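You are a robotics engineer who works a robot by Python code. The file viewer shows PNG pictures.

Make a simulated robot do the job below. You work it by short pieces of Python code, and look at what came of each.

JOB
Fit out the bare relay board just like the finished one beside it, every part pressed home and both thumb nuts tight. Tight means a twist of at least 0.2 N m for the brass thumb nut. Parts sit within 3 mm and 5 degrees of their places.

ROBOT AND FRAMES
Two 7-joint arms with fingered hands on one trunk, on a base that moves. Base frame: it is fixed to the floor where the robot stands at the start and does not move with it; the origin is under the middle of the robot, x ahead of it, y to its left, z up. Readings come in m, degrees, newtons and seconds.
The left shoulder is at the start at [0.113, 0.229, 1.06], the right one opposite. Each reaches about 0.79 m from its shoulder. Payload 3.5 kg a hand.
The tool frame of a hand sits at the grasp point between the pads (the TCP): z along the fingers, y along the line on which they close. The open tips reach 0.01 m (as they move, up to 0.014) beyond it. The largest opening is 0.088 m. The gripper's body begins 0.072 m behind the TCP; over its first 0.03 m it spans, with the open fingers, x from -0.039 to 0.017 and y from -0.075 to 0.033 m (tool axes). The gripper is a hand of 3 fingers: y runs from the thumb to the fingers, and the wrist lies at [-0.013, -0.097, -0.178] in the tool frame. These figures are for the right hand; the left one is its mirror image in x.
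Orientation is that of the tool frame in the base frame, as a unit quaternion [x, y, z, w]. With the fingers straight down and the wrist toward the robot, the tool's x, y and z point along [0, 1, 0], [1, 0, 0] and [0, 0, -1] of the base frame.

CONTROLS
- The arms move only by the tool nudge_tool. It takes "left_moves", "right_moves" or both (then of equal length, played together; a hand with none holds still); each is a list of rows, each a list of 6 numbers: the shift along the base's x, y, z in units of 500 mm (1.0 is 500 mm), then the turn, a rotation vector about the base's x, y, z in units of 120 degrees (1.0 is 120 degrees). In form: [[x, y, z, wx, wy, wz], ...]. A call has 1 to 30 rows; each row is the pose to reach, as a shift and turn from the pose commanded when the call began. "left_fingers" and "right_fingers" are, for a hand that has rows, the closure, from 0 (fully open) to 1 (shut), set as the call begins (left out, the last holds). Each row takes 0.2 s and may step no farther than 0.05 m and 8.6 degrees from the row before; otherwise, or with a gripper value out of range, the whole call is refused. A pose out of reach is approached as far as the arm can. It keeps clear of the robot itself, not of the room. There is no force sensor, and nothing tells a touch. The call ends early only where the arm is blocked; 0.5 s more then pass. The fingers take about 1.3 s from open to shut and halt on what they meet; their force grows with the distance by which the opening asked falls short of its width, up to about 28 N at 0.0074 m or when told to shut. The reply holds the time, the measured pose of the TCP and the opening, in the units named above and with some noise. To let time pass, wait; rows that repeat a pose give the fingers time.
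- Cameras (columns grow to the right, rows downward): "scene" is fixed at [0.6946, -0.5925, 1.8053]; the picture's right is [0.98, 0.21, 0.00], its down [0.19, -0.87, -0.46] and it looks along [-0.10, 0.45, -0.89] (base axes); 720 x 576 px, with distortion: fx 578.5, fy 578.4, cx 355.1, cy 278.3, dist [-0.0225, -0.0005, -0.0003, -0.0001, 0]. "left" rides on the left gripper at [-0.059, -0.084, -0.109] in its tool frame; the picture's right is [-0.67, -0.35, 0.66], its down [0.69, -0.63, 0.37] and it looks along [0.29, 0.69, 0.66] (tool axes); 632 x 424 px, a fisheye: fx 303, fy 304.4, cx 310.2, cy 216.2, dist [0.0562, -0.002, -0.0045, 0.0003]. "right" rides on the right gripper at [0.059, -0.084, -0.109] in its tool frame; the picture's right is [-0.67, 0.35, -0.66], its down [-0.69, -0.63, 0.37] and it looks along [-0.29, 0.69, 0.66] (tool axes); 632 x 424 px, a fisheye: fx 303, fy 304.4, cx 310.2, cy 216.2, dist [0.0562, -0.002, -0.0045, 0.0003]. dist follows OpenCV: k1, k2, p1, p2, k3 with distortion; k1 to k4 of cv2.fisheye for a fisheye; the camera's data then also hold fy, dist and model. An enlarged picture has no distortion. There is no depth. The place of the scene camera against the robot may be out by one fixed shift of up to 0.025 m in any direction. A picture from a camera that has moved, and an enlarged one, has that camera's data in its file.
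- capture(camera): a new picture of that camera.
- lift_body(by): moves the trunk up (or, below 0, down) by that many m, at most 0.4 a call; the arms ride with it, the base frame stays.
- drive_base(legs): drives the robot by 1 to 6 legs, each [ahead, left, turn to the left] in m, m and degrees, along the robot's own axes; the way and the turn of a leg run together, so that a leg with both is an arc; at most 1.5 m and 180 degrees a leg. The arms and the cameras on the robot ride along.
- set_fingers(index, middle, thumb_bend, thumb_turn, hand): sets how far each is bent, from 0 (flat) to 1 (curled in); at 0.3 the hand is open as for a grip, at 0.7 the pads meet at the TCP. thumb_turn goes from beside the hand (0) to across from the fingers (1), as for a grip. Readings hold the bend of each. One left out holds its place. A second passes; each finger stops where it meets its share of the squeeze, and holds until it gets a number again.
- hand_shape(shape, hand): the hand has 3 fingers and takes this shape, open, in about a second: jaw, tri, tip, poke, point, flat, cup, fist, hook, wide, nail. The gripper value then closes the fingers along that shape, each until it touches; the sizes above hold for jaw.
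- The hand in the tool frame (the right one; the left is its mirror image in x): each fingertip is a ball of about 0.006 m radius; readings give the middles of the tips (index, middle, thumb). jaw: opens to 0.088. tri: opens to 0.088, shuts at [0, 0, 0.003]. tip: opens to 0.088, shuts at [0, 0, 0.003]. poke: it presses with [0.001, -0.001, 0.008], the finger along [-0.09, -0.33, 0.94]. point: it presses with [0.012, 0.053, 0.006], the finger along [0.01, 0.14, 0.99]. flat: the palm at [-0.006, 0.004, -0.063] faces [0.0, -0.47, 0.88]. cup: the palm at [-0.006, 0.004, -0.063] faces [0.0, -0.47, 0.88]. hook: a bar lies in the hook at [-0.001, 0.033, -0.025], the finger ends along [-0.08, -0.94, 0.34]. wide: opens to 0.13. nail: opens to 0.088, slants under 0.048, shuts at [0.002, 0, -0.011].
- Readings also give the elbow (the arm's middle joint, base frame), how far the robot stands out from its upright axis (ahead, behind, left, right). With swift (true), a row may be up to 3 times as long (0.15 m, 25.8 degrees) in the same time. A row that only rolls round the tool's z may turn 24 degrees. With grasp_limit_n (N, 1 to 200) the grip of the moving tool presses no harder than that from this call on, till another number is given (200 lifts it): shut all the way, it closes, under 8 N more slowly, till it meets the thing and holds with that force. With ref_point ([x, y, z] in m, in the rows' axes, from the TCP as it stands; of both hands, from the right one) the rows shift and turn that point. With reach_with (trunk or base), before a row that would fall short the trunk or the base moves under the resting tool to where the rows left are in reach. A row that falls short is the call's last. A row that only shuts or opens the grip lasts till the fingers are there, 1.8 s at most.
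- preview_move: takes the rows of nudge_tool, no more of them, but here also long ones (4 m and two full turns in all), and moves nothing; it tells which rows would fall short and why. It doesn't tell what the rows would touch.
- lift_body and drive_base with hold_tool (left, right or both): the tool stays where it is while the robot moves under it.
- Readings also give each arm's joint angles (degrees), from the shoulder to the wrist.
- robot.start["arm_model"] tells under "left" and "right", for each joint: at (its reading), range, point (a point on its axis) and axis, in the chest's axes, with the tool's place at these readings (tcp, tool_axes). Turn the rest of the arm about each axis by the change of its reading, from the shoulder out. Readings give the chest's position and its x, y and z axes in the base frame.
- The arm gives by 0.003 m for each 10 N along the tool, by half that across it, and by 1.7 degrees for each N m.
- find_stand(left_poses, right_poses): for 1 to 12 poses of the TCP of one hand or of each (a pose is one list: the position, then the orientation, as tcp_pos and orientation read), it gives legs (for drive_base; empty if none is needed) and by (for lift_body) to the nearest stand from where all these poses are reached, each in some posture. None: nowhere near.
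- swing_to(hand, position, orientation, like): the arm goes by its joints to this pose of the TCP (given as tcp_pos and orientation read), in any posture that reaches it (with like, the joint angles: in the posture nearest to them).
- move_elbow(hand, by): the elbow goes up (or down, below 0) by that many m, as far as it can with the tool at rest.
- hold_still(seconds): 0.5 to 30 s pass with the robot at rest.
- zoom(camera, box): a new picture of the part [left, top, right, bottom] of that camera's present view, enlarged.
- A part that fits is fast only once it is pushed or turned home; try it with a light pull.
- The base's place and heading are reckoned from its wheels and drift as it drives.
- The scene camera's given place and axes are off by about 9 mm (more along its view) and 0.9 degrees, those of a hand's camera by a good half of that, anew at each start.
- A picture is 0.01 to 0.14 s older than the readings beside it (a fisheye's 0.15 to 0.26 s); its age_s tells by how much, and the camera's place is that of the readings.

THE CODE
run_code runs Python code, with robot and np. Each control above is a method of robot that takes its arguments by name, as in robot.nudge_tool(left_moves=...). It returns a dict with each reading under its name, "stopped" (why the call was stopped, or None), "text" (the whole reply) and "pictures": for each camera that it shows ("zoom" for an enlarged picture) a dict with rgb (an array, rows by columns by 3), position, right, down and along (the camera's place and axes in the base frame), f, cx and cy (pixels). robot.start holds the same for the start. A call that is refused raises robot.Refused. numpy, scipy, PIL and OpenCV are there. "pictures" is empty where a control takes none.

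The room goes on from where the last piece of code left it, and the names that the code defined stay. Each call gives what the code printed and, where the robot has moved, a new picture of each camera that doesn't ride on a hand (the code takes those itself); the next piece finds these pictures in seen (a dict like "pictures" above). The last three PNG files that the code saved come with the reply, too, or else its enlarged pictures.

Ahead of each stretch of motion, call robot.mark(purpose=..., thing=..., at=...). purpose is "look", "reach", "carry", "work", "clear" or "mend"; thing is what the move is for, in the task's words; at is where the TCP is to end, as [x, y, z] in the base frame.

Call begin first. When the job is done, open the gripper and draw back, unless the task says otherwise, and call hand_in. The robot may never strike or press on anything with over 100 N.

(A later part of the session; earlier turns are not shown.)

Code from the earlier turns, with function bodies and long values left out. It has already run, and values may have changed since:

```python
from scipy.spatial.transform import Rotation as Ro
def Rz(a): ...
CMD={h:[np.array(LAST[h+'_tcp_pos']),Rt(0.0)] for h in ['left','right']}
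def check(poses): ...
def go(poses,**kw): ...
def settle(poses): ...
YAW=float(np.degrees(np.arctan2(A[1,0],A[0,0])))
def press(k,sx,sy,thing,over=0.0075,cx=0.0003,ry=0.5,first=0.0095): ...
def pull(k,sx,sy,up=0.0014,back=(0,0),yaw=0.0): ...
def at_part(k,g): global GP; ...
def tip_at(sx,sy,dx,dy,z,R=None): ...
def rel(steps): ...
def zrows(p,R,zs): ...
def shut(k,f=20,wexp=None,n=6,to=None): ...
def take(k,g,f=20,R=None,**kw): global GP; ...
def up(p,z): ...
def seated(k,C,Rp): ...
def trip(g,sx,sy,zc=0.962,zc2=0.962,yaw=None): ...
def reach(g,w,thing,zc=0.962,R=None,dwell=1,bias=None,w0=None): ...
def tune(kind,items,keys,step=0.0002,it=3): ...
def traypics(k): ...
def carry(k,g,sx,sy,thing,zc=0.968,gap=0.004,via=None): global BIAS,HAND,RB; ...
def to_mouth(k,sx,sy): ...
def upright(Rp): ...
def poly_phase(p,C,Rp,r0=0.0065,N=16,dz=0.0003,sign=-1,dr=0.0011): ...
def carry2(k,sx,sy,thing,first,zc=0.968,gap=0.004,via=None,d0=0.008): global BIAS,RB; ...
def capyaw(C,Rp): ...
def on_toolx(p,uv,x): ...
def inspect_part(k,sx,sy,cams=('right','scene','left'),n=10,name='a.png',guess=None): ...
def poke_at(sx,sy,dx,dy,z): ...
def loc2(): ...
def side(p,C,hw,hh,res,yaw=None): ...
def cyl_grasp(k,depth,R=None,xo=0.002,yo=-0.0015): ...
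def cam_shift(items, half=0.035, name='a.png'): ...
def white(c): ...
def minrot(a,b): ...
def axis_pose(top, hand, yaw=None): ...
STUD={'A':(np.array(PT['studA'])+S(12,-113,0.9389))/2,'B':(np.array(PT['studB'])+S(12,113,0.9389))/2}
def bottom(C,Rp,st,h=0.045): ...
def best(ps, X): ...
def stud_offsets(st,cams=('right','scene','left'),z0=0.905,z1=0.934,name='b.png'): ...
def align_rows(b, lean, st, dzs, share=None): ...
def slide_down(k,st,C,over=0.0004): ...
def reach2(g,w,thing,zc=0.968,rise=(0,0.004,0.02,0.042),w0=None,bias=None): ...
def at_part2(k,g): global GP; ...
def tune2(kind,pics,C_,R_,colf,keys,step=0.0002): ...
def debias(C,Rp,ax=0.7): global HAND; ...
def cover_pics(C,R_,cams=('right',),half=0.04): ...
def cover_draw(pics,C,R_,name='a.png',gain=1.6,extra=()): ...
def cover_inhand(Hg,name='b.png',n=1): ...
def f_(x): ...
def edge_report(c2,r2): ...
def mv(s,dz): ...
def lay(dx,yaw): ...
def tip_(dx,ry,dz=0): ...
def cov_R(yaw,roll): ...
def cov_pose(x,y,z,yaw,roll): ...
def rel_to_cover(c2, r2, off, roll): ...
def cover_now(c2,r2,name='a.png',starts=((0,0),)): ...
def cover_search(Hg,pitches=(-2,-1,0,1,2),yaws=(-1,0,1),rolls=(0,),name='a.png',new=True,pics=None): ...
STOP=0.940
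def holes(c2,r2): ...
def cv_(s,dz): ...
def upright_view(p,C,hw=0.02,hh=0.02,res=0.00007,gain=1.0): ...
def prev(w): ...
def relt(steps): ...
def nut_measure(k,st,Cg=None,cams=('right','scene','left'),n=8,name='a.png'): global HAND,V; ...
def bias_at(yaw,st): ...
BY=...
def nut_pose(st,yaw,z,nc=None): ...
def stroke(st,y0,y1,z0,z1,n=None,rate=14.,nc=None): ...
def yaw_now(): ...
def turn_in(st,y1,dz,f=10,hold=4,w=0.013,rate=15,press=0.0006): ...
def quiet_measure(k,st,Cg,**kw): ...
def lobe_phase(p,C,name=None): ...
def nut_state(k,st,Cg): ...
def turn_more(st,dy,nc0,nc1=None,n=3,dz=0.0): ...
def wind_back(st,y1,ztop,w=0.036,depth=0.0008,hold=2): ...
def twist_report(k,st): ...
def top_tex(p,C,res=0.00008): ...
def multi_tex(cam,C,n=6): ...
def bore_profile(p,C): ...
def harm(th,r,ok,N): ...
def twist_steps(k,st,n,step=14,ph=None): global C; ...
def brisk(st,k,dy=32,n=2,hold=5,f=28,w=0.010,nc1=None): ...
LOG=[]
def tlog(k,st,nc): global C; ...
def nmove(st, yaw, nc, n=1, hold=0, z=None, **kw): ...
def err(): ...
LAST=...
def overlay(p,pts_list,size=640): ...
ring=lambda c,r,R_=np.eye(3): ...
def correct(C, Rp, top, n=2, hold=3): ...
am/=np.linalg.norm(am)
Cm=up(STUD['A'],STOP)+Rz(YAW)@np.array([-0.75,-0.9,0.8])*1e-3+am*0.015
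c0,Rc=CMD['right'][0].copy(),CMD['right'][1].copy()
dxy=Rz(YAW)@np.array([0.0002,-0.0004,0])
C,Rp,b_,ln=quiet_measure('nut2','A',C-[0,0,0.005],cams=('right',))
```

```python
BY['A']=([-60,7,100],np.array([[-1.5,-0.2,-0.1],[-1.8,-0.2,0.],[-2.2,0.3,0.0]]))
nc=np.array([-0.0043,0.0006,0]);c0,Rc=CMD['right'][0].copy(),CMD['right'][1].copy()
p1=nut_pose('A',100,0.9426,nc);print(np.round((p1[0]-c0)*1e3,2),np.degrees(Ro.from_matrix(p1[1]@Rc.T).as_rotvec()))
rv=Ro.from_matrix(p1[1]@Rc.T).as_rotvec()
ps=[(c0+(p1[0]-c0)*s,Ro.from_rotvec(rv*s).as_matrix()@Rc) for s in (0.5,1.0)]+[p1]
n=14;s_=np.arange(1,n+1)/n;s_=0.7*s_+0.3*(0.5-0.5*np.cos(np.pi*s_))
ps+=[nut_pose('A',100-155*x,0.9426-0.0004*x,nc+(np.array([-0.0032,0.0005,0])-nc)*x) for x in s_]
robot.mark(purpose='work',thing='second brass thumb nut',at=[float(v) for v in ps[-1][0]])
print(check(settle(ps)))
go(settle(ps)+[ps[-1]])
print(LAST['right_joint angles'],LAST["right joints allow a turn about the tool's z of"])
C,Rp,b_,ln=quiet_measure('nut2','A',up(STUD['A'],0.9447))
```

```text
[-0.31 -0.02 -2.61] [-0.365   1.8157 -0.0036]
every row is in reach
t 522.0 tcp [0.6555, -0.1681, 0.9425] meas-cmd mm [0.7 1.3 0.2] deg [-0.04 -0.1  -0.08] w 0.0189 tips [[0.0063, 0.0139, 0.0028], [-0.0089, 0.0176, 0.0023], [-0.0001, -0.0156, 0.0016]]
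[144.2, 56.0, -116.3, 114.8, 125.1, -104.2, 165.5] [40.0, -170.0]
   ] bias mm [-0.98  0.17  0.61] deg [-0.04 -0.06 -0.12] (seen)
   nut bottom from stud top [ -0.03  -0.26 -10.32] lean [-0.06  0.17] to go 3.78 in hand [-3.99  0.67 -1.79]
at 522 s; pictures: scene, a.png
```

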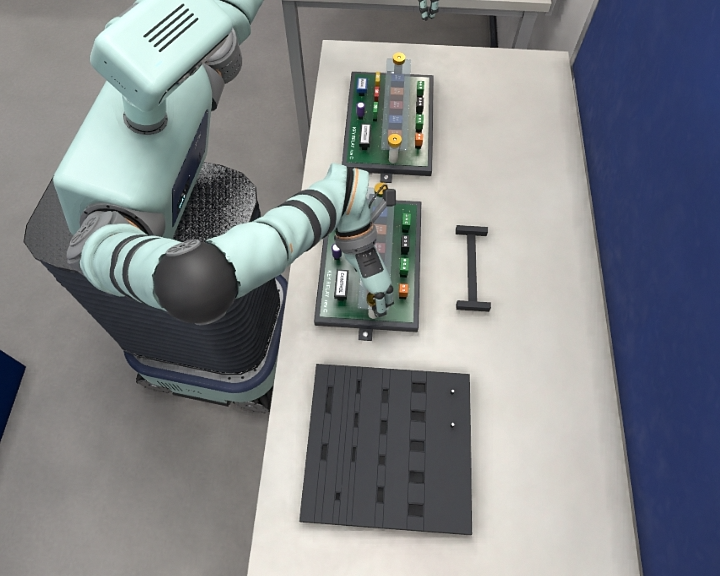

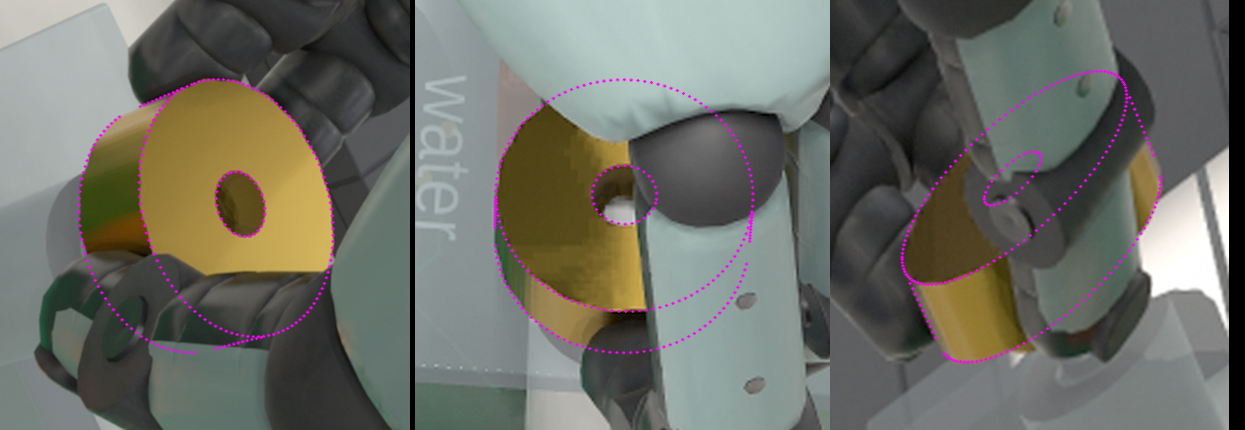

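```python
NUTC=np.array([-0.0024,0.0005,0]);BY['A']=([-72,-55,7,100],np.array([[-1.1,0.0,0.3],[-1.2,0.0,0.3],[-1.8,-0.1,0.1],[-2.2,0.3,0.0]]))
zt=C[2]
wind_back('A',100,zt,depth=0.0012,hold=3)
turn_in('A',-72,0.0005)
print(LAST['right_joint angles'],LAST["right joints allow a turn about the tool's z of"])
LAST=robot.hold_still(seconds=0.5) if False else LAST
C,Rp,b_,ln=quiet_measure('nut2','A',up(STUD['A'],zt-0.00045))
```

```text
t 530.9 tcp [0.6555, -0.1697, 0.9428] meas-cmd mm [1.3 0.9 0.7] deg [-0.3  -0.13 -0.27] w 0.0204 tips [[0.0052, 0.0148, 0.0029], [-0.0104, 0.016, 0.0029], [0.002, -0.0147, 0.0017]]
[150.2, 47.2, -126.7, 107.6, 137.5, -101.6, 173.5] [20.0, -190.0]
   ] bias mm [-0.81 -0.05  0.98] deg [-0.37 -0.13 -0.18] (seen)
   nut bottom from stud top [  0.04  -0.43 -10.97] lean [-0.32 -0.04] to go 3.13 in hand [-2.79  0.8  -0.97]
at 531 s; pictures: scene, a.png
```

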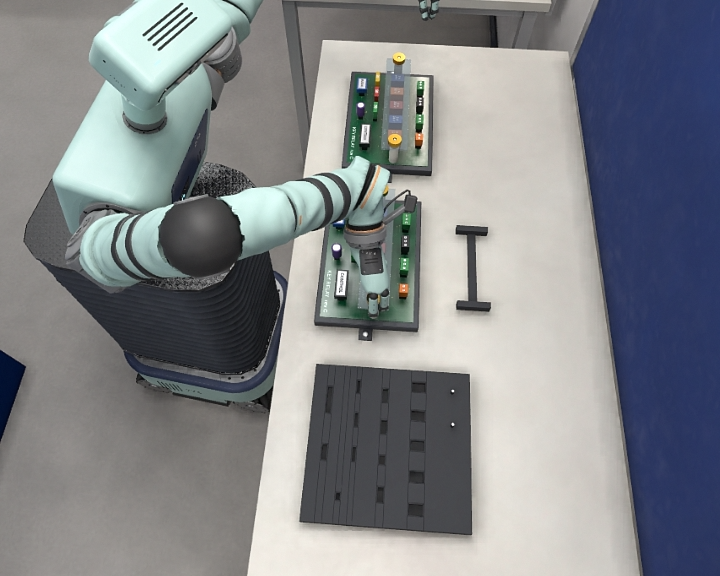

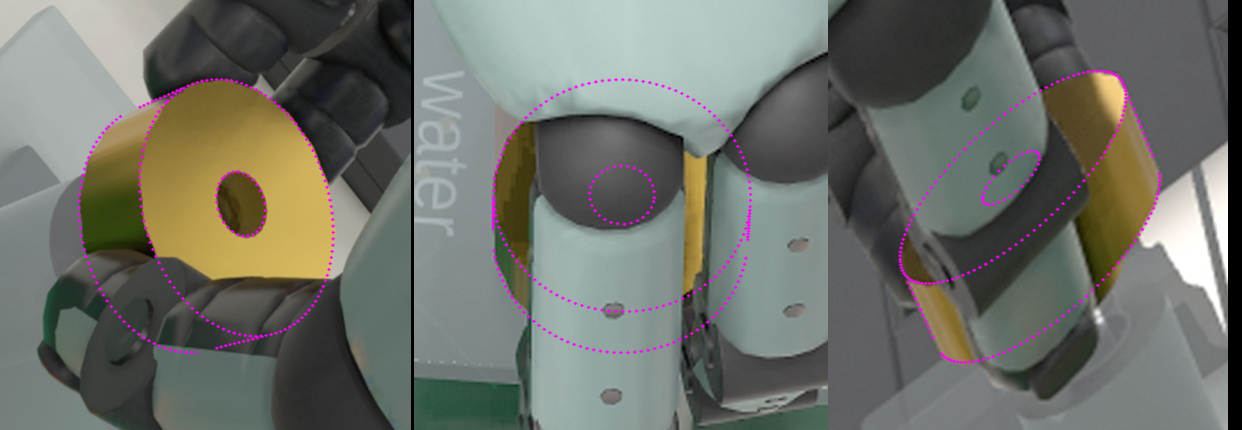

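```python
for i in range(3):
    zt=C[2];wind_back('A',100,zt,depth=0.0014,hold=3);turn_in('A',-72,0.0005)
    C,Rp,b_,ln=quiet_measure('nut2','A',up(STUD['A'],zt-0.00048))
    if not 0.0003<zt-C[2]<0.0007 or abs(LAST['right_fingertips'][2][0])>0.004: print('check');break
```

```text
t 540.1 tcp [0.6545, -0.1709, 0.9414] meas-cmd mm [ 0.3 -0.3  0.2] deg [-0.1   0.02 -0.15] w 0.0191 tips [[0.0065, 0.0148, 0.0028], [-0.0098, 0.0141, 0.0029], [-0.0001, -0.0166, 0.0016]]
   ] bias mm [-1.72 -0.47  0.78] deg [-0.1   0.01  0.17] (seen)
   nut bottom from stud top [  0.01  -0.37 -11.42] lean [0.01 0.06] to go 2.68 in hand [-1.72  0.6  -1.57]
t 549.2 tcp [0.655, -0.1694, 0.9409] meas-cmd mm [0.8 1.2 0.1] deg [-0.29 -0.24 -0.16] w 0.0195 tips [[0.0061, 0.0142, 0.003], [-0.0089, 0.0162, 0.0028], [0.0016, -0.0158, 0.0018]]
   ] bias mm [-0.92 -0.73  0.67] deg [-0.21 -0.2  -0.01] (seen)
   nut bottom from stud top [ -0.04  -0.09 -11.72] lean [-0.1  -0.11] to go 2.38 in hand [-2.42 -0.15 -1.84]
check
at 549 s; pictures: scene, a.png
```

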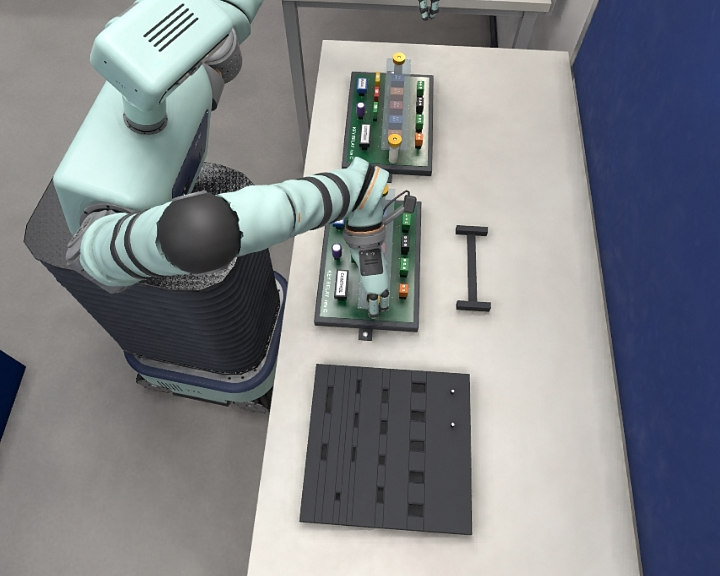

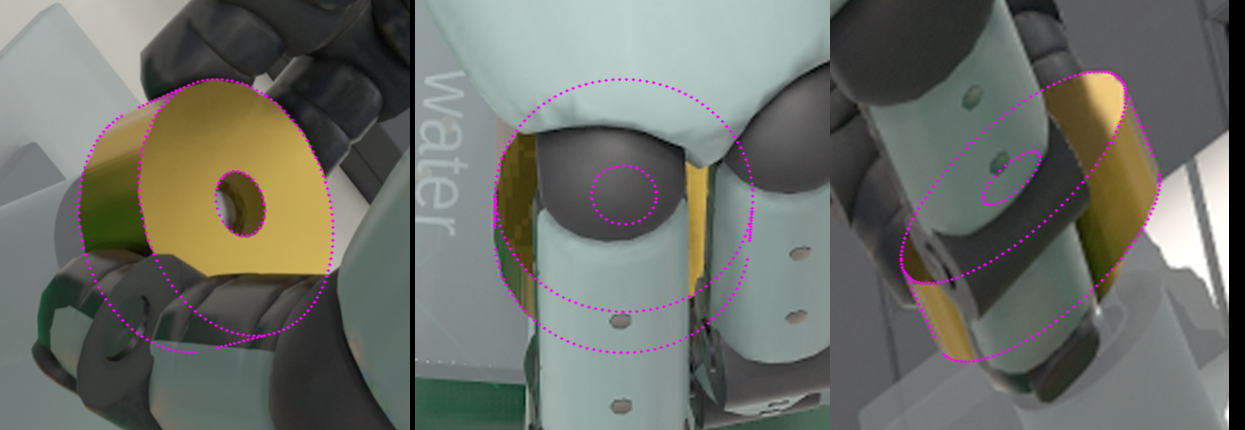

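```python
zt=0.9409+0.00235
for i in range(4):
    wind_back('A',100,zt,depth=0.0014,hold=3);turn_in('A',-72,0.0005);zt-=0.000475
    C,Rp,b_,ln=quiet_measure('nut2','A',up(STUD['A'],zt))
    if abs(zt-C[2])>0.0004 or abs(LAST['right_fingertips'][2][0])>0.004: print('check');break
```

```text
t 558.5 tcp [0.654, -0.1691, 0.9417] meas-cmd mm [-0.2  1.5  1.2] deg [-0.08 -0.09 -0.27] w 0.0217 tips [[0.0042, 0.0159, 0.0032], [-0.0091, 0.0166, 0.0029], [0.0, -0.0159, 0.0017]]
   ] bias mm [-1.61  0.17  0.9 ] deg [ 0.02 -0.12 -0.37] (seen)
   nut bottom from stud top [  0.03  -0.33 -12.26] lean [-0.08  0.21] to go 1.84 in hand [-1.99  1.1  -1.39]
t 567.7 tcp [0.6558, -0.1704, 0.9401] meas-cmd mm [1.6 0.2 0.1] deg [-0.17 -0.23 -0.27] w 0.0211 tips [[0.0052, 0.0151, 0.0029], [-0.0094, 0.0157, 0.003], [0.0021, -0.0153, 0.0019]]
   ] bias mm [-0.68  0.13  0.94] deg [-0.12 -0.14  0.18] (seen)
   nut bottom from stud top [  0.03  -0.51 -12.86] lean [-0.21  0.3 ] to go 1.24 in hand [-2.94  0.9  -1.24]
t 576.6 tcp [0.6537, -0.1697, 0.94] meas-cmd mm [-0.5  0.9  0.5] deg [-0.15 -0.34 -0.27] w 0.0201 tips [[0.005, 0.0163, 0.0028], [-0.0098, 0.0164, 0.0029], [0.0003, -0.0153, 0.0014]]
   ] bias mm [-1.65 -0.22  0.55] deg [-0.08 -0.27 -0.04] (seen)
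   nut bottom from stud top [ -0.05  -0.49 -13.34] lean [-0.01 -0.05] to go 0.76 in hand [-1.94  0.95 -1.62]
t 585.9 tcp [0.6533, -0.1696, 0.9391] meas-cmd mm [-0.9  1.   0.1] deg [-0.32 -0.02 -0.38] w 0.0203 tips [[0.0063, 0.0145, 0.0038], [-0.0087, 0.0151, 0.0028], [0.0005, -0.0161, 0.0018]]
   ] bias mm [-1.88 -0.34  0.61] deg [-0.25 -0.03 -0.09] (seen)
   nut bottom from stud top [ -0.02  -0.45 -13.69] lean [-0.11  0.71] to go 0.4 in hand [-1.65  0.68 -1.67]
at 586 s; pictures: scene, a.png
```

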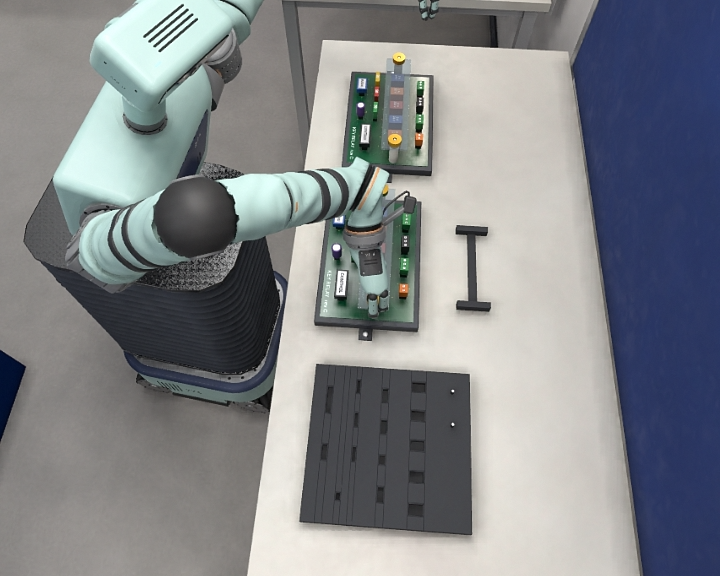

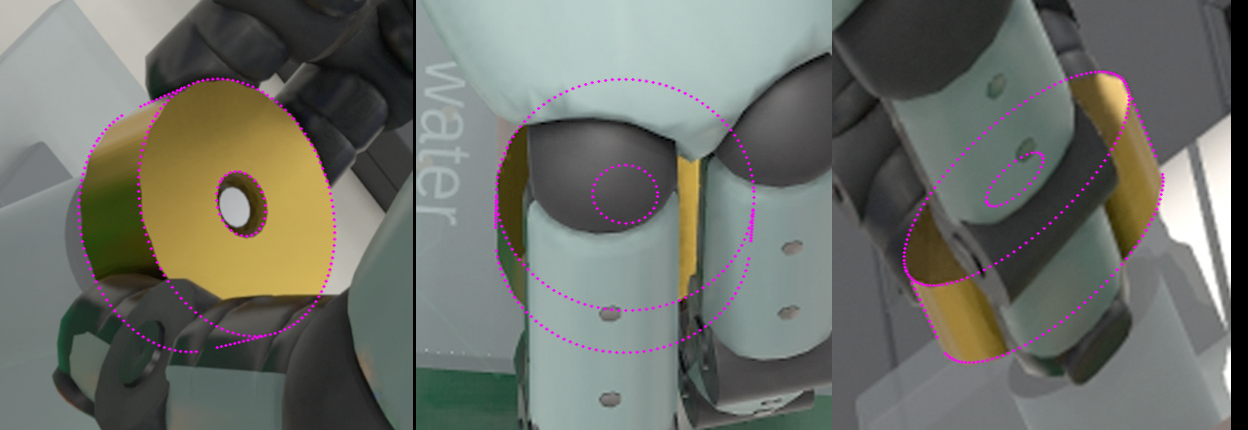

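```python
NUTC=np.array([-0.0012,0.0007,0]);zt=0.9409+0.0005
wind_back('A',100,zt,depth=0.0026,hold=3,w=0.037)
turn_in('A',-15,0.0003,f=18,hold=5,w=0.010,press=0.0003)
ph=tlog('nut2','A',NUTC)
```

```text
t 594.1 tcp [0.6514, -0.1698, 0.9389] meas-cmd mm [-0.8  0.6  0.9] deg [ 0.05 -0.1   0.04] w 0.0193 tips [[0.0049, 0.0146, 0.003], [-0.0098, 0.015, 0.0032], [-0.0004, -0.015, 0.0025]]
t 594.1 yaw -15 lag 0.14/0.04 phase 4.35 nut in hand [-1.4  0.6 -2.8] F [1. 1.] ang [ 24. -30.  -4.] rad [15.4 16.7 15.6] tips [[4.9, 14.6, 3.0], [-9.8, 15.0, 3.2], [-0.4, -15.0, 2.5]] bend [0.62, 0.62, 0.61, 1.0] top -0.08
at 594 s; pictures: scene, a.png
```

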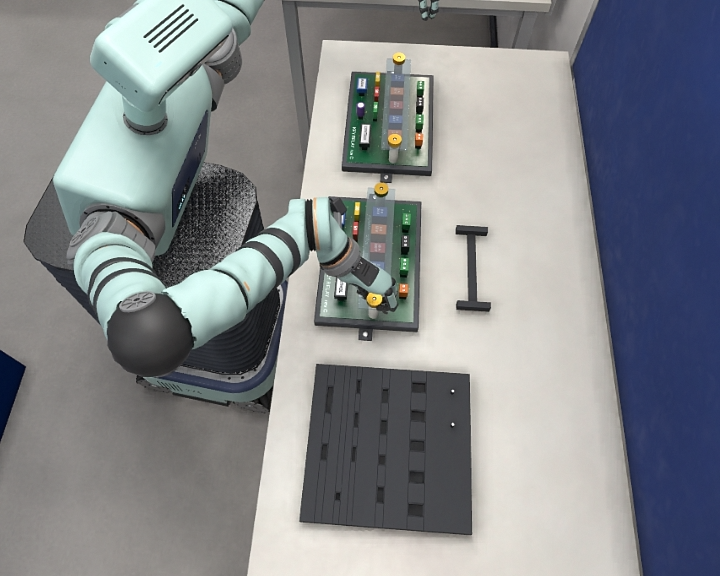

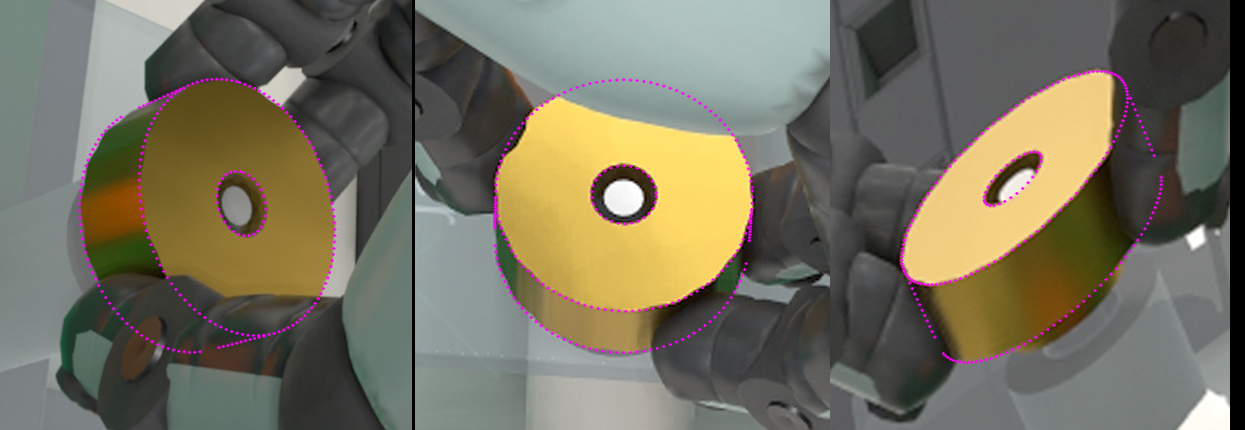

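```python
ZG=0.9409-0.0030
def tsteps(k,st,n,step,nc):
    global ph
    for i in range(n):
        nmove(st,yaw_now()-step,nc,n=2,hold=2);p2=tlog(k,st,nc);d_=(ph-p2+2)%20-2;ph=p2;lag=LOG[-1][3]
        print('   >> nut turned',round(d_,1),'of',step)
        if LOG[-1][5][0]<-3.5 or abs(LAST['right_fingertips'][2][0])>0.004 or lag>0.7 or d_<3: break
robot.mark(purpose='work',thing='second brass thumb nut',at=[float(v) for v in nut_pose('A',-60,ZG)[0]])
tsteps('nut2','A',2,14,NUTC)
```

```text
t 595.0 yaw -29 lag 0.28/-0.02 phase 13.90 nut in hand [-1.9  1.1 -2.7] F [ 5. -2.] ang [ 29. -27.   1.] rad [16.7 17.  15.4] tips [[6.3, 15.6, 3.1], [-9.6, 16.2, 3.0], [-2.3, -14.3, 1.8]] bend [0.62, 0.61, 0.61, 1.0] top 0.01
   >> nut turned 10.4 of 14
t 595.9 yaw -43 lag 0.46/0.18 phase 19.26 nut in hand [-1.6  1.1 -2.8] F [ 3. -2.] ang [ 29. -28.  -1.] rad [16.5 17.1 15.5] tips [[6.3, 15.6, 3.1], [-9.6, 16.2, 3.0], [-1.2, -14.4, 2.1]] bend [0.62, 0.61, 0.61, 1.0] top -0.08
   >> nut turned 14.6 of 14
at 596 s; pictures: scene, a.png
```

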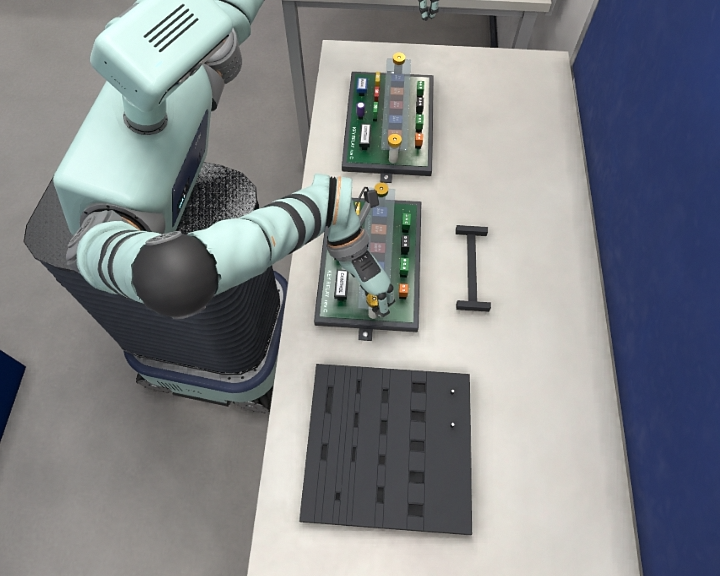

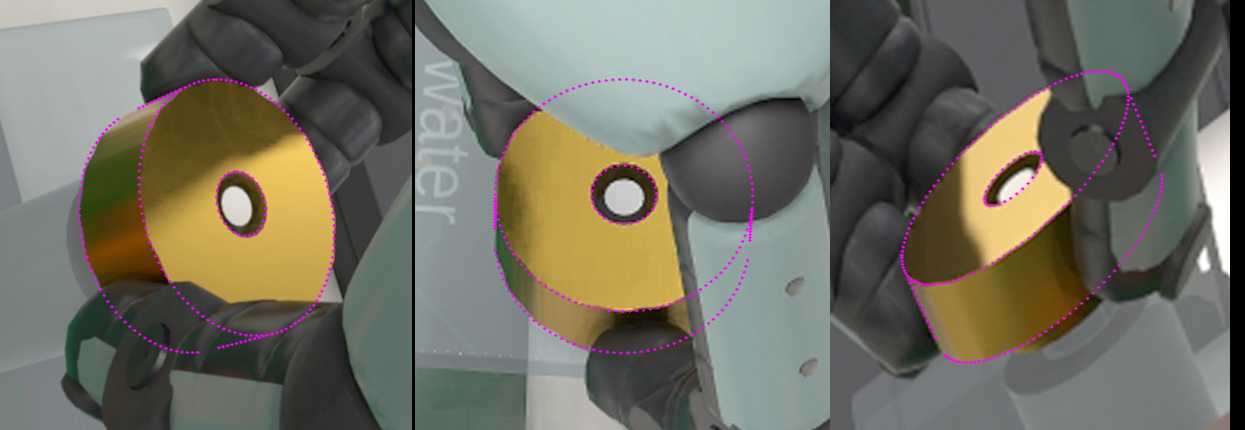

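```python
tsteps('nut2','A',2,14,NUTC)
```

```text
t 597.0 yaw -57 lag 0.20/0.14 phase 6.37 nut in hand [-1.6  0.9 -2.9] F [ 3. -2.] ang [ 28. -28.  -1.] rad [16.7 17.2 15.3] tips [[6.3, 15.6, 3.1], [-9.6, 16.2, 3.0], [-1.2, -14.4, 2.1]] bend [0.62, 0.61, 0.61, 1.0] top 0.05
   >> nut turned 12.9 of 14
t 597.9 yaw -71 lag 0.30/0.13 phase 12.17 nut in hand [-1.7  1.2 -2.4] F [ 3. -3.] ang [ 29. -30.  -2.] rad [16.5 15.3 15.6] tips [[6.3, 15.6, 3.1], [-9.3, 14.5, 3.3], [-1.2, -14.4, 2.1]] bend [0.62, 0.61, 0.61, 1.0] top -0.33
   >> nut turned 14.2 of 14
at 598 s; pictures: scene, a.png
```

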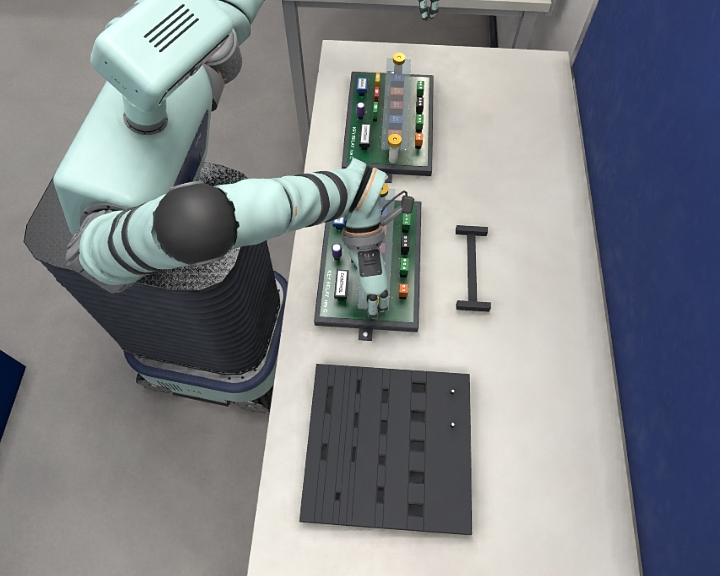

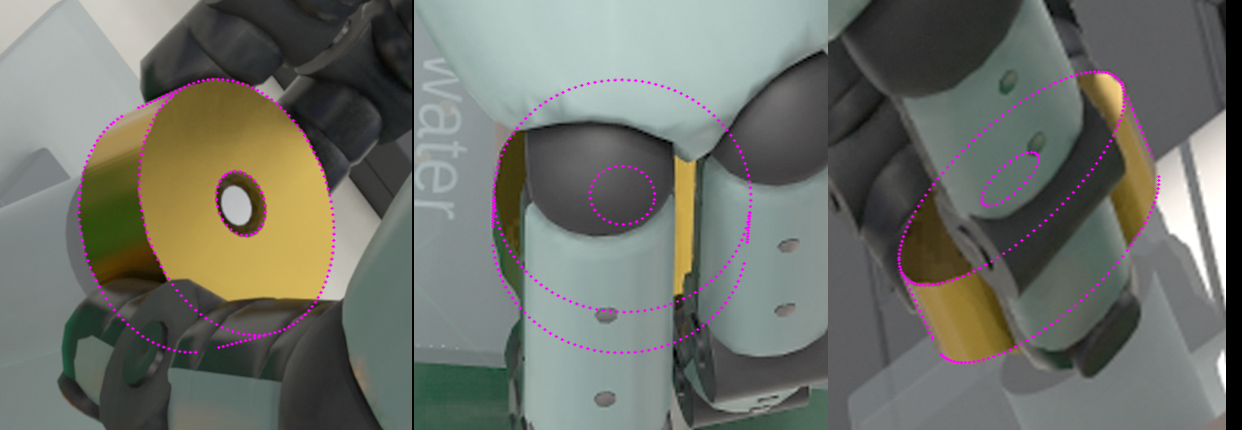

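```python
wind_back('A',40,0.9409,depth=0.0030,hold=4,w=0.037)
robot.mark(purpose='work',thing='second brass thumb nut',at=[float(v) for v in nut_pose('A',-20,ZG)[0]])
cm=tuple(CMD['right'])
go([cm]*5+[nut_pose('A',33,ZG),nut_pose('A',26,ZG)]+[nut_pose('A',26,ZG)]*2,w=0.010,grasp_limit_n=18,quiet=True)
p2=tlog('nut2','A',NUTC);print('turned',(ph-p2+2)%20-2);ph=p2
```

```text
t 604.6 yaw 26 lag -0.19/-0.21 phase 12.60 nut in hand [-2.3  0.7 -2.9] F [7. 0.] ang [ 33. -23.   0.] rad [15.7 16.9 15.4] tips [[6.2, 13.9, 2.8], [-9.0, 16.2, 2.6], [-2.4, -14.7, 1.7]] bend [0.63, 0.61, 0.6, 1.0] top -0.13
turned -0.43308732651369475
at 605 s; pictures: scene, a.png
```

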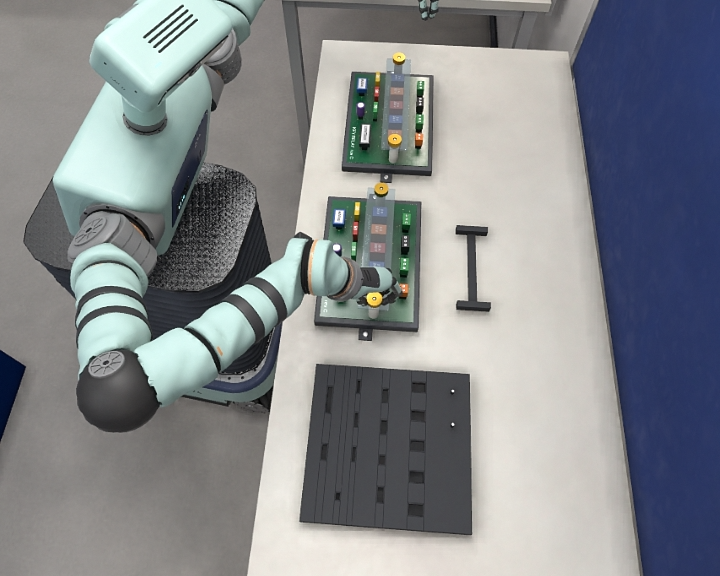

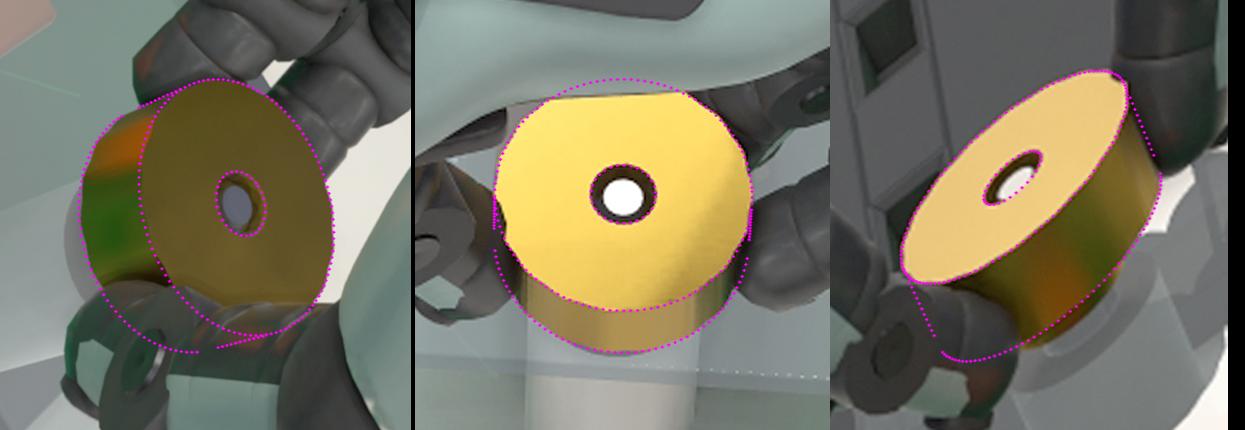

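```python
nc=np.array([-0.0005,0.0007,0])
tsteps('nut2','A',1,10,nc)
```

```text
t 605.6 yaw 16 lag 0.33/0.32 phase 5.74 nut in hand [-2.3  0.7 -3.2] F [12. -0.] ang [ 33. -23.   0.] rad [15.7 16.9 15.4] tips [[6.2, 13.9, 2.8], [-9.0, 16.2, 2.6], [-2.4, -14.7, 1.7]] bend [0.63, 0.61, 0.6, 1.0] top -0.13
   >> nut turned 6.9 of 10
at 606 s; pictures: scene, a.png
```

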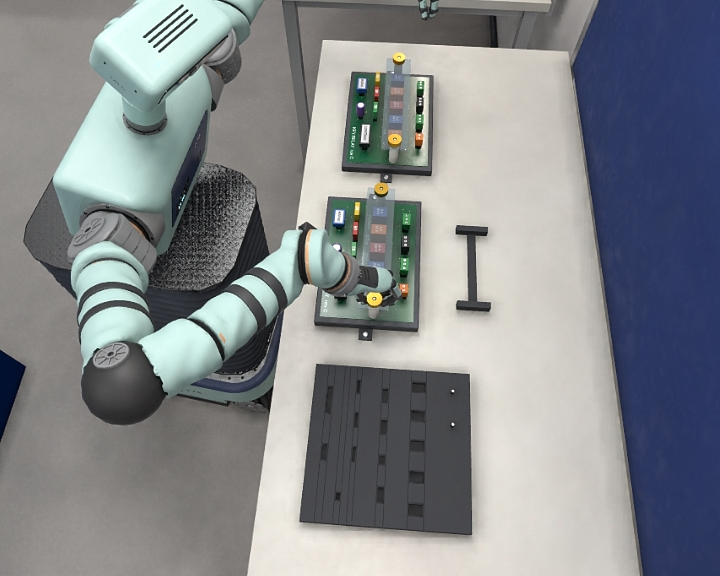

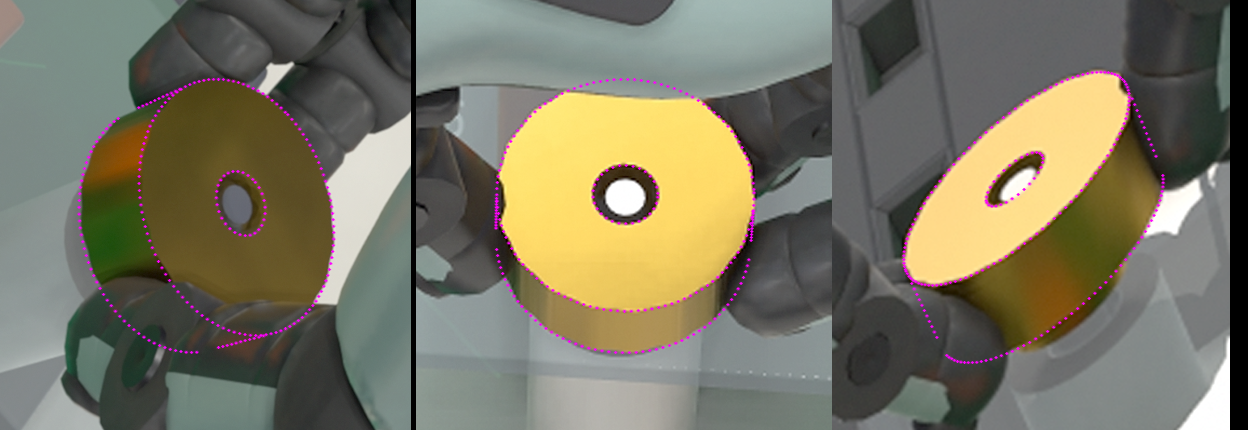

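```python
tsteps('nut2','A',3,10,nc)
```

```text
t 606.9 yaw 6 lag 0.18/0.06 phase 18.89 nut in hand [-3.3  0.4 -2.9] F [19.  2.] ang [ 37. -23. -31.] rad [15.7 17.4 15.3] tips [[6.1, 13.0, 3.3], [-10.0, 16.5, 3.1], [4.6, -12.7, 1.3]] bend [0.64, 0.61, 0.61, 0.98] top -0.05
   >> nut turned 6.9 of 10
at 607 s; pictures: scene, a.png
```

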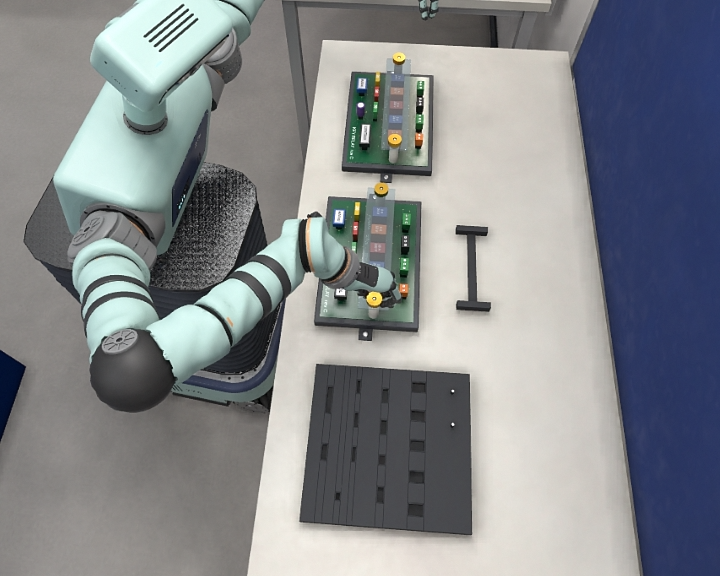

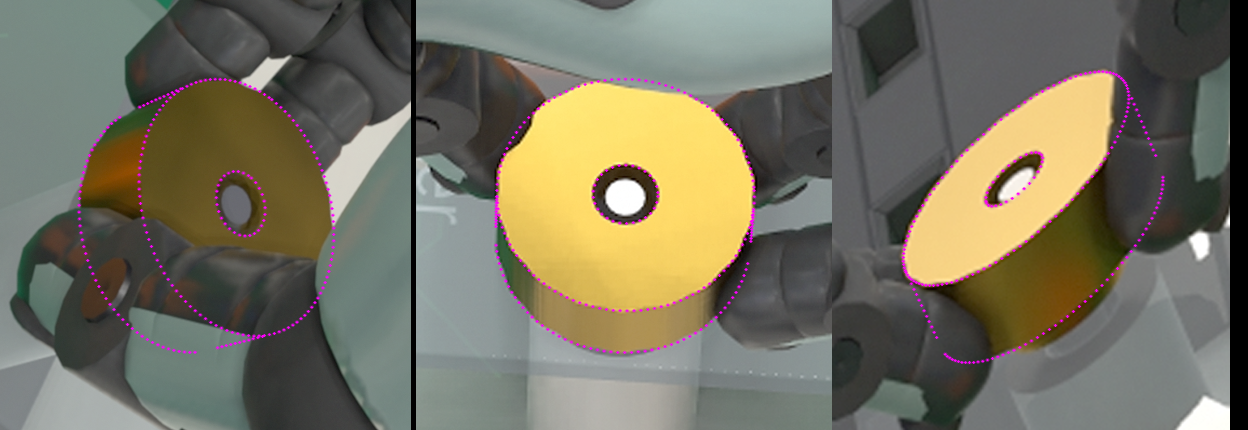

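```python
robot.mark(purpose='reach',thing='second brass thumb nut',at=[float(v) for v in CMD['right'][0]])
go([tuple(CMD['right'])]*5,w=0.036,quiet=True)
p2=tlog('nut2','A',nc);print('turned',(ph-p2+2)%20-2);ph=p2
```

```text
t 608.8 yaw 6 lag 0.07/0.06 phase 19.48 nut in hand [-0.5  0.9 -3.2] F [-0. -1.] ang [ 15. -18.  -2.] rad [24.4 25.2 25.4] tips [[5.7, 24.5, 3.1], [-8.3, 24.8, 2.6], [0.2, -24.5, 2.9]] bend [0.54, 0.54, 0.55, 1.0] top -0.12
turned -0.5946783624106473
at 609 s; pictures: scene, a.png
```

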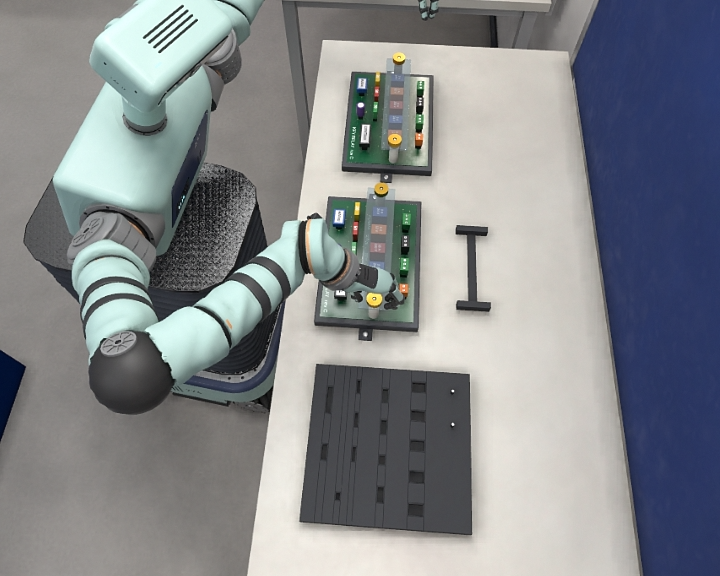

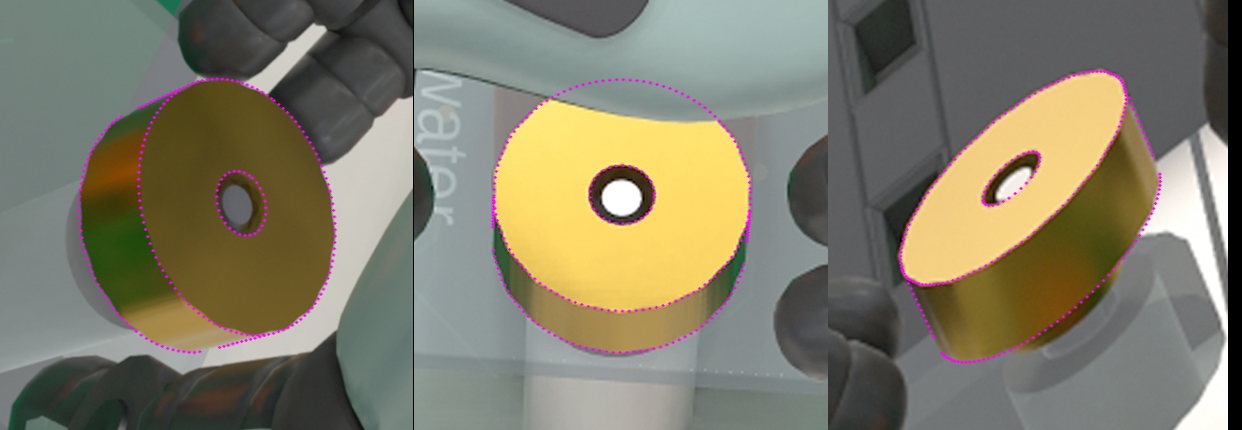

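```python
robot.mark(purpose='work',thing='second brass thumb nut',at=[float(v) for v in nut_pose('A',-30,ZG)[0]])
cm=tuple(CMD['right']);nc=np.array([-0.0002,0.0008,0])
go([cm]*5+[nut_pose('A',0,ZG,nc),nut_pose('A',-6,ZG,nc)]+[nut_pose('A',-6,ZG,nc)]*2,w=0.010,grasp_limit_n=18,quiet=True)
p2=tlog('nut2','A',nc);print('turned',(ph-p2+2)%20-2);ph=p2
```

```text
t 611.4 yaw -6 lag 0.23/0.22 phase 19.25 nut in hand [-2.3  1.1 -2.9] F [14. -2.] ang [ 36. -31.  -7.] rad [14.  14.8 14.2] tips [[6.0, 12.4, 2.4], [-10.0, 13.7, 3.5], [-0.6, -13.0, 1.4]] bend [0.64, 0.63, 0.64, 1.0] top -0.19
turned 0.22933686136941844
at 611 s; pictures: scene, a.png
```

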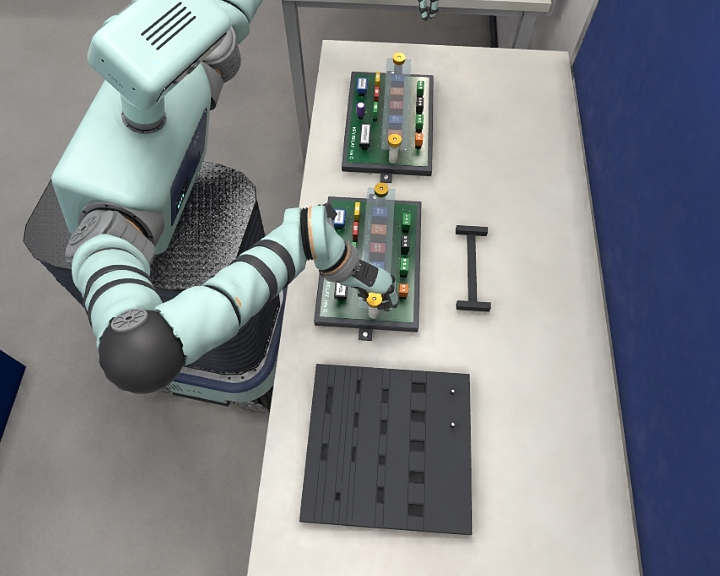

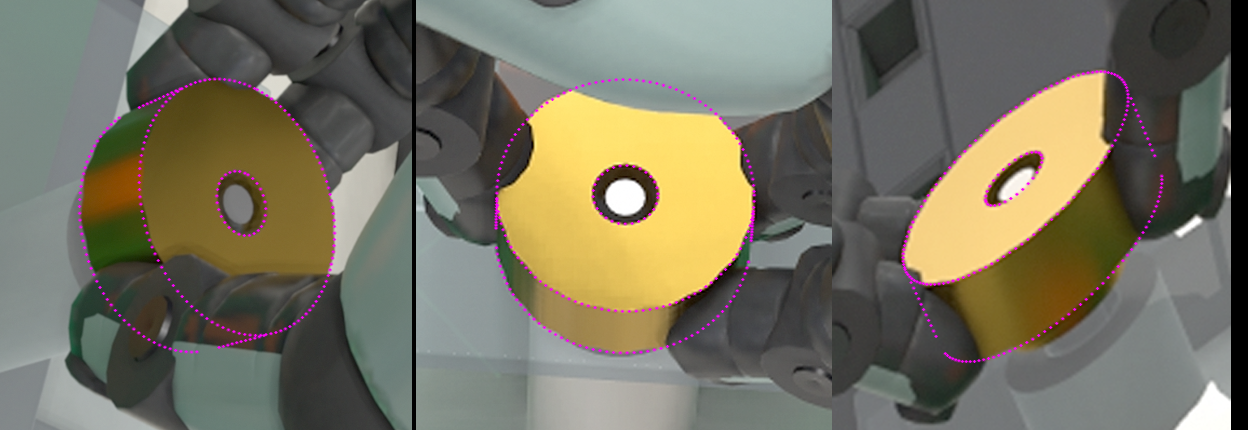

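```python
nc=np.array([0.0,0.0008,0])
tsteps('nut2','A',1,10,nc)
```

```text
t 612.3 yaw -16 lag 0.35/0.05 phase 18.77 nut in hand [-1.5  1.5 -3. ] F [10. -4.] ang [ 34. -35.   3.] rad [13.2 14.9 13.4] tips [[6.0, 12.4, 2.4], [-10.0, 13.7, 3.5], [-2.1, -11.9, 2.2]] bend [0.64, 0.63, 0.63, 1.0] top -0.15
   >> nut turned 0.5 of 10
at 612 s; pictures: scene, a.png
```

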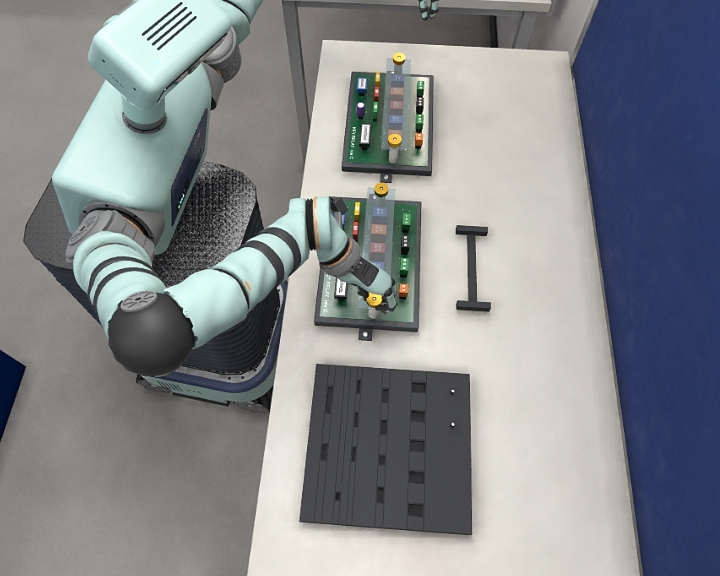

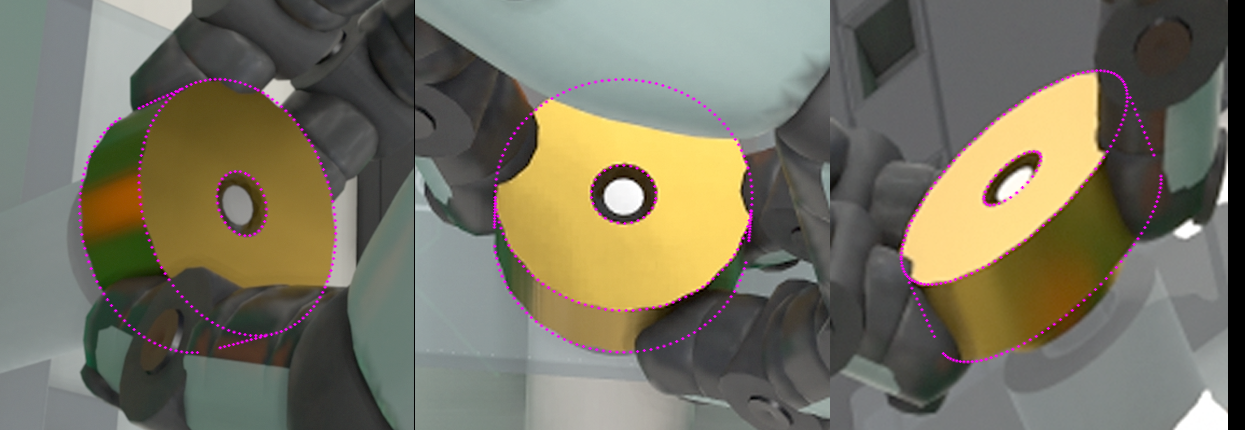

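```python
nmove('A',-26,nc,n=2,hold=2,w=0.006,grasp_limit_n=18)
p2=tlog('nut2','A',nc);print('turned',(ph-p2+2)%20-2);ph=p2
```

```text
t 613.3 yaw -26 lag 0.45/0.32 phase 16.23 nut in hand [-1.2  1.4 -2.9] F [ 8. -4.] ang [ 35. -33.   5.] rad [14.3 15.3 15. ] tips [[7.1, 13.0, 2.5], [-9.6, 14.2, 3.9], [-2.6, -13.6, 1.6]] bend [0.64, 0.63, 0.63, 1.0] top -0.14
turned 2.5404200861640227
at 613 s; pictures: scene, a.png
```

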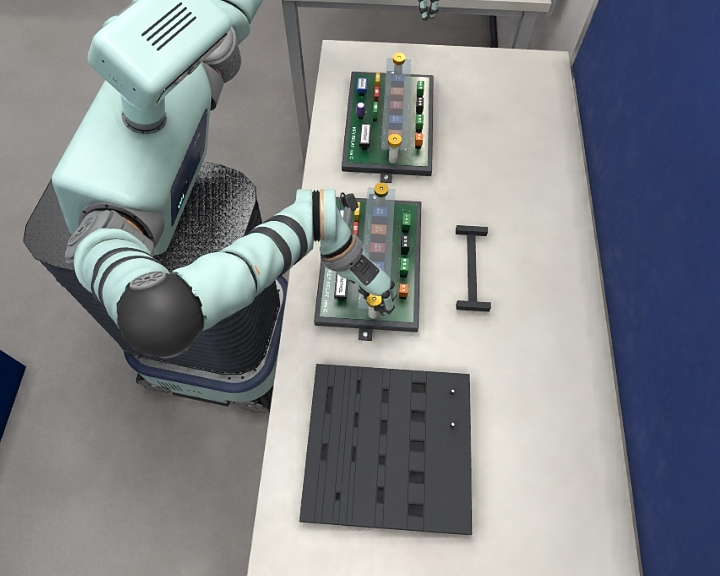

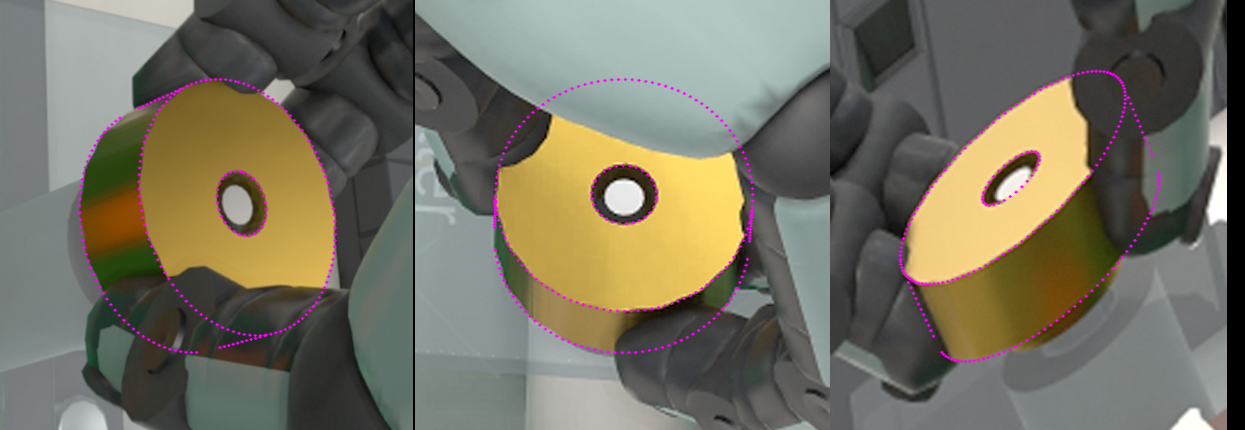

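```python
nmove('A',-36,nc,n=2,hold=2,w=0.006,grasp_limit_n=23)
p2=tlog('nut2','A',nc);print('turned',(ph-p2+2)%20-2);ph=p2
```

```text
t 614.1 yaw -36 lag 0.78/0.57 phase 7.04 nut in hand [-1.4  1.  -2.9] F [10. -2.] ang [ 29. -34.   5.] rad [13.3 14.8 14.7] tips [[4.9, 12.7, 3.0], [-9.7, 13.3, 2.8], [-2.6, -13.6, 1.6]] bend [0.64, 0.63, 0.63, 1.0] top -0.10
turned 9.189631323464827
at 614 s; pictures: scene, a.png
```

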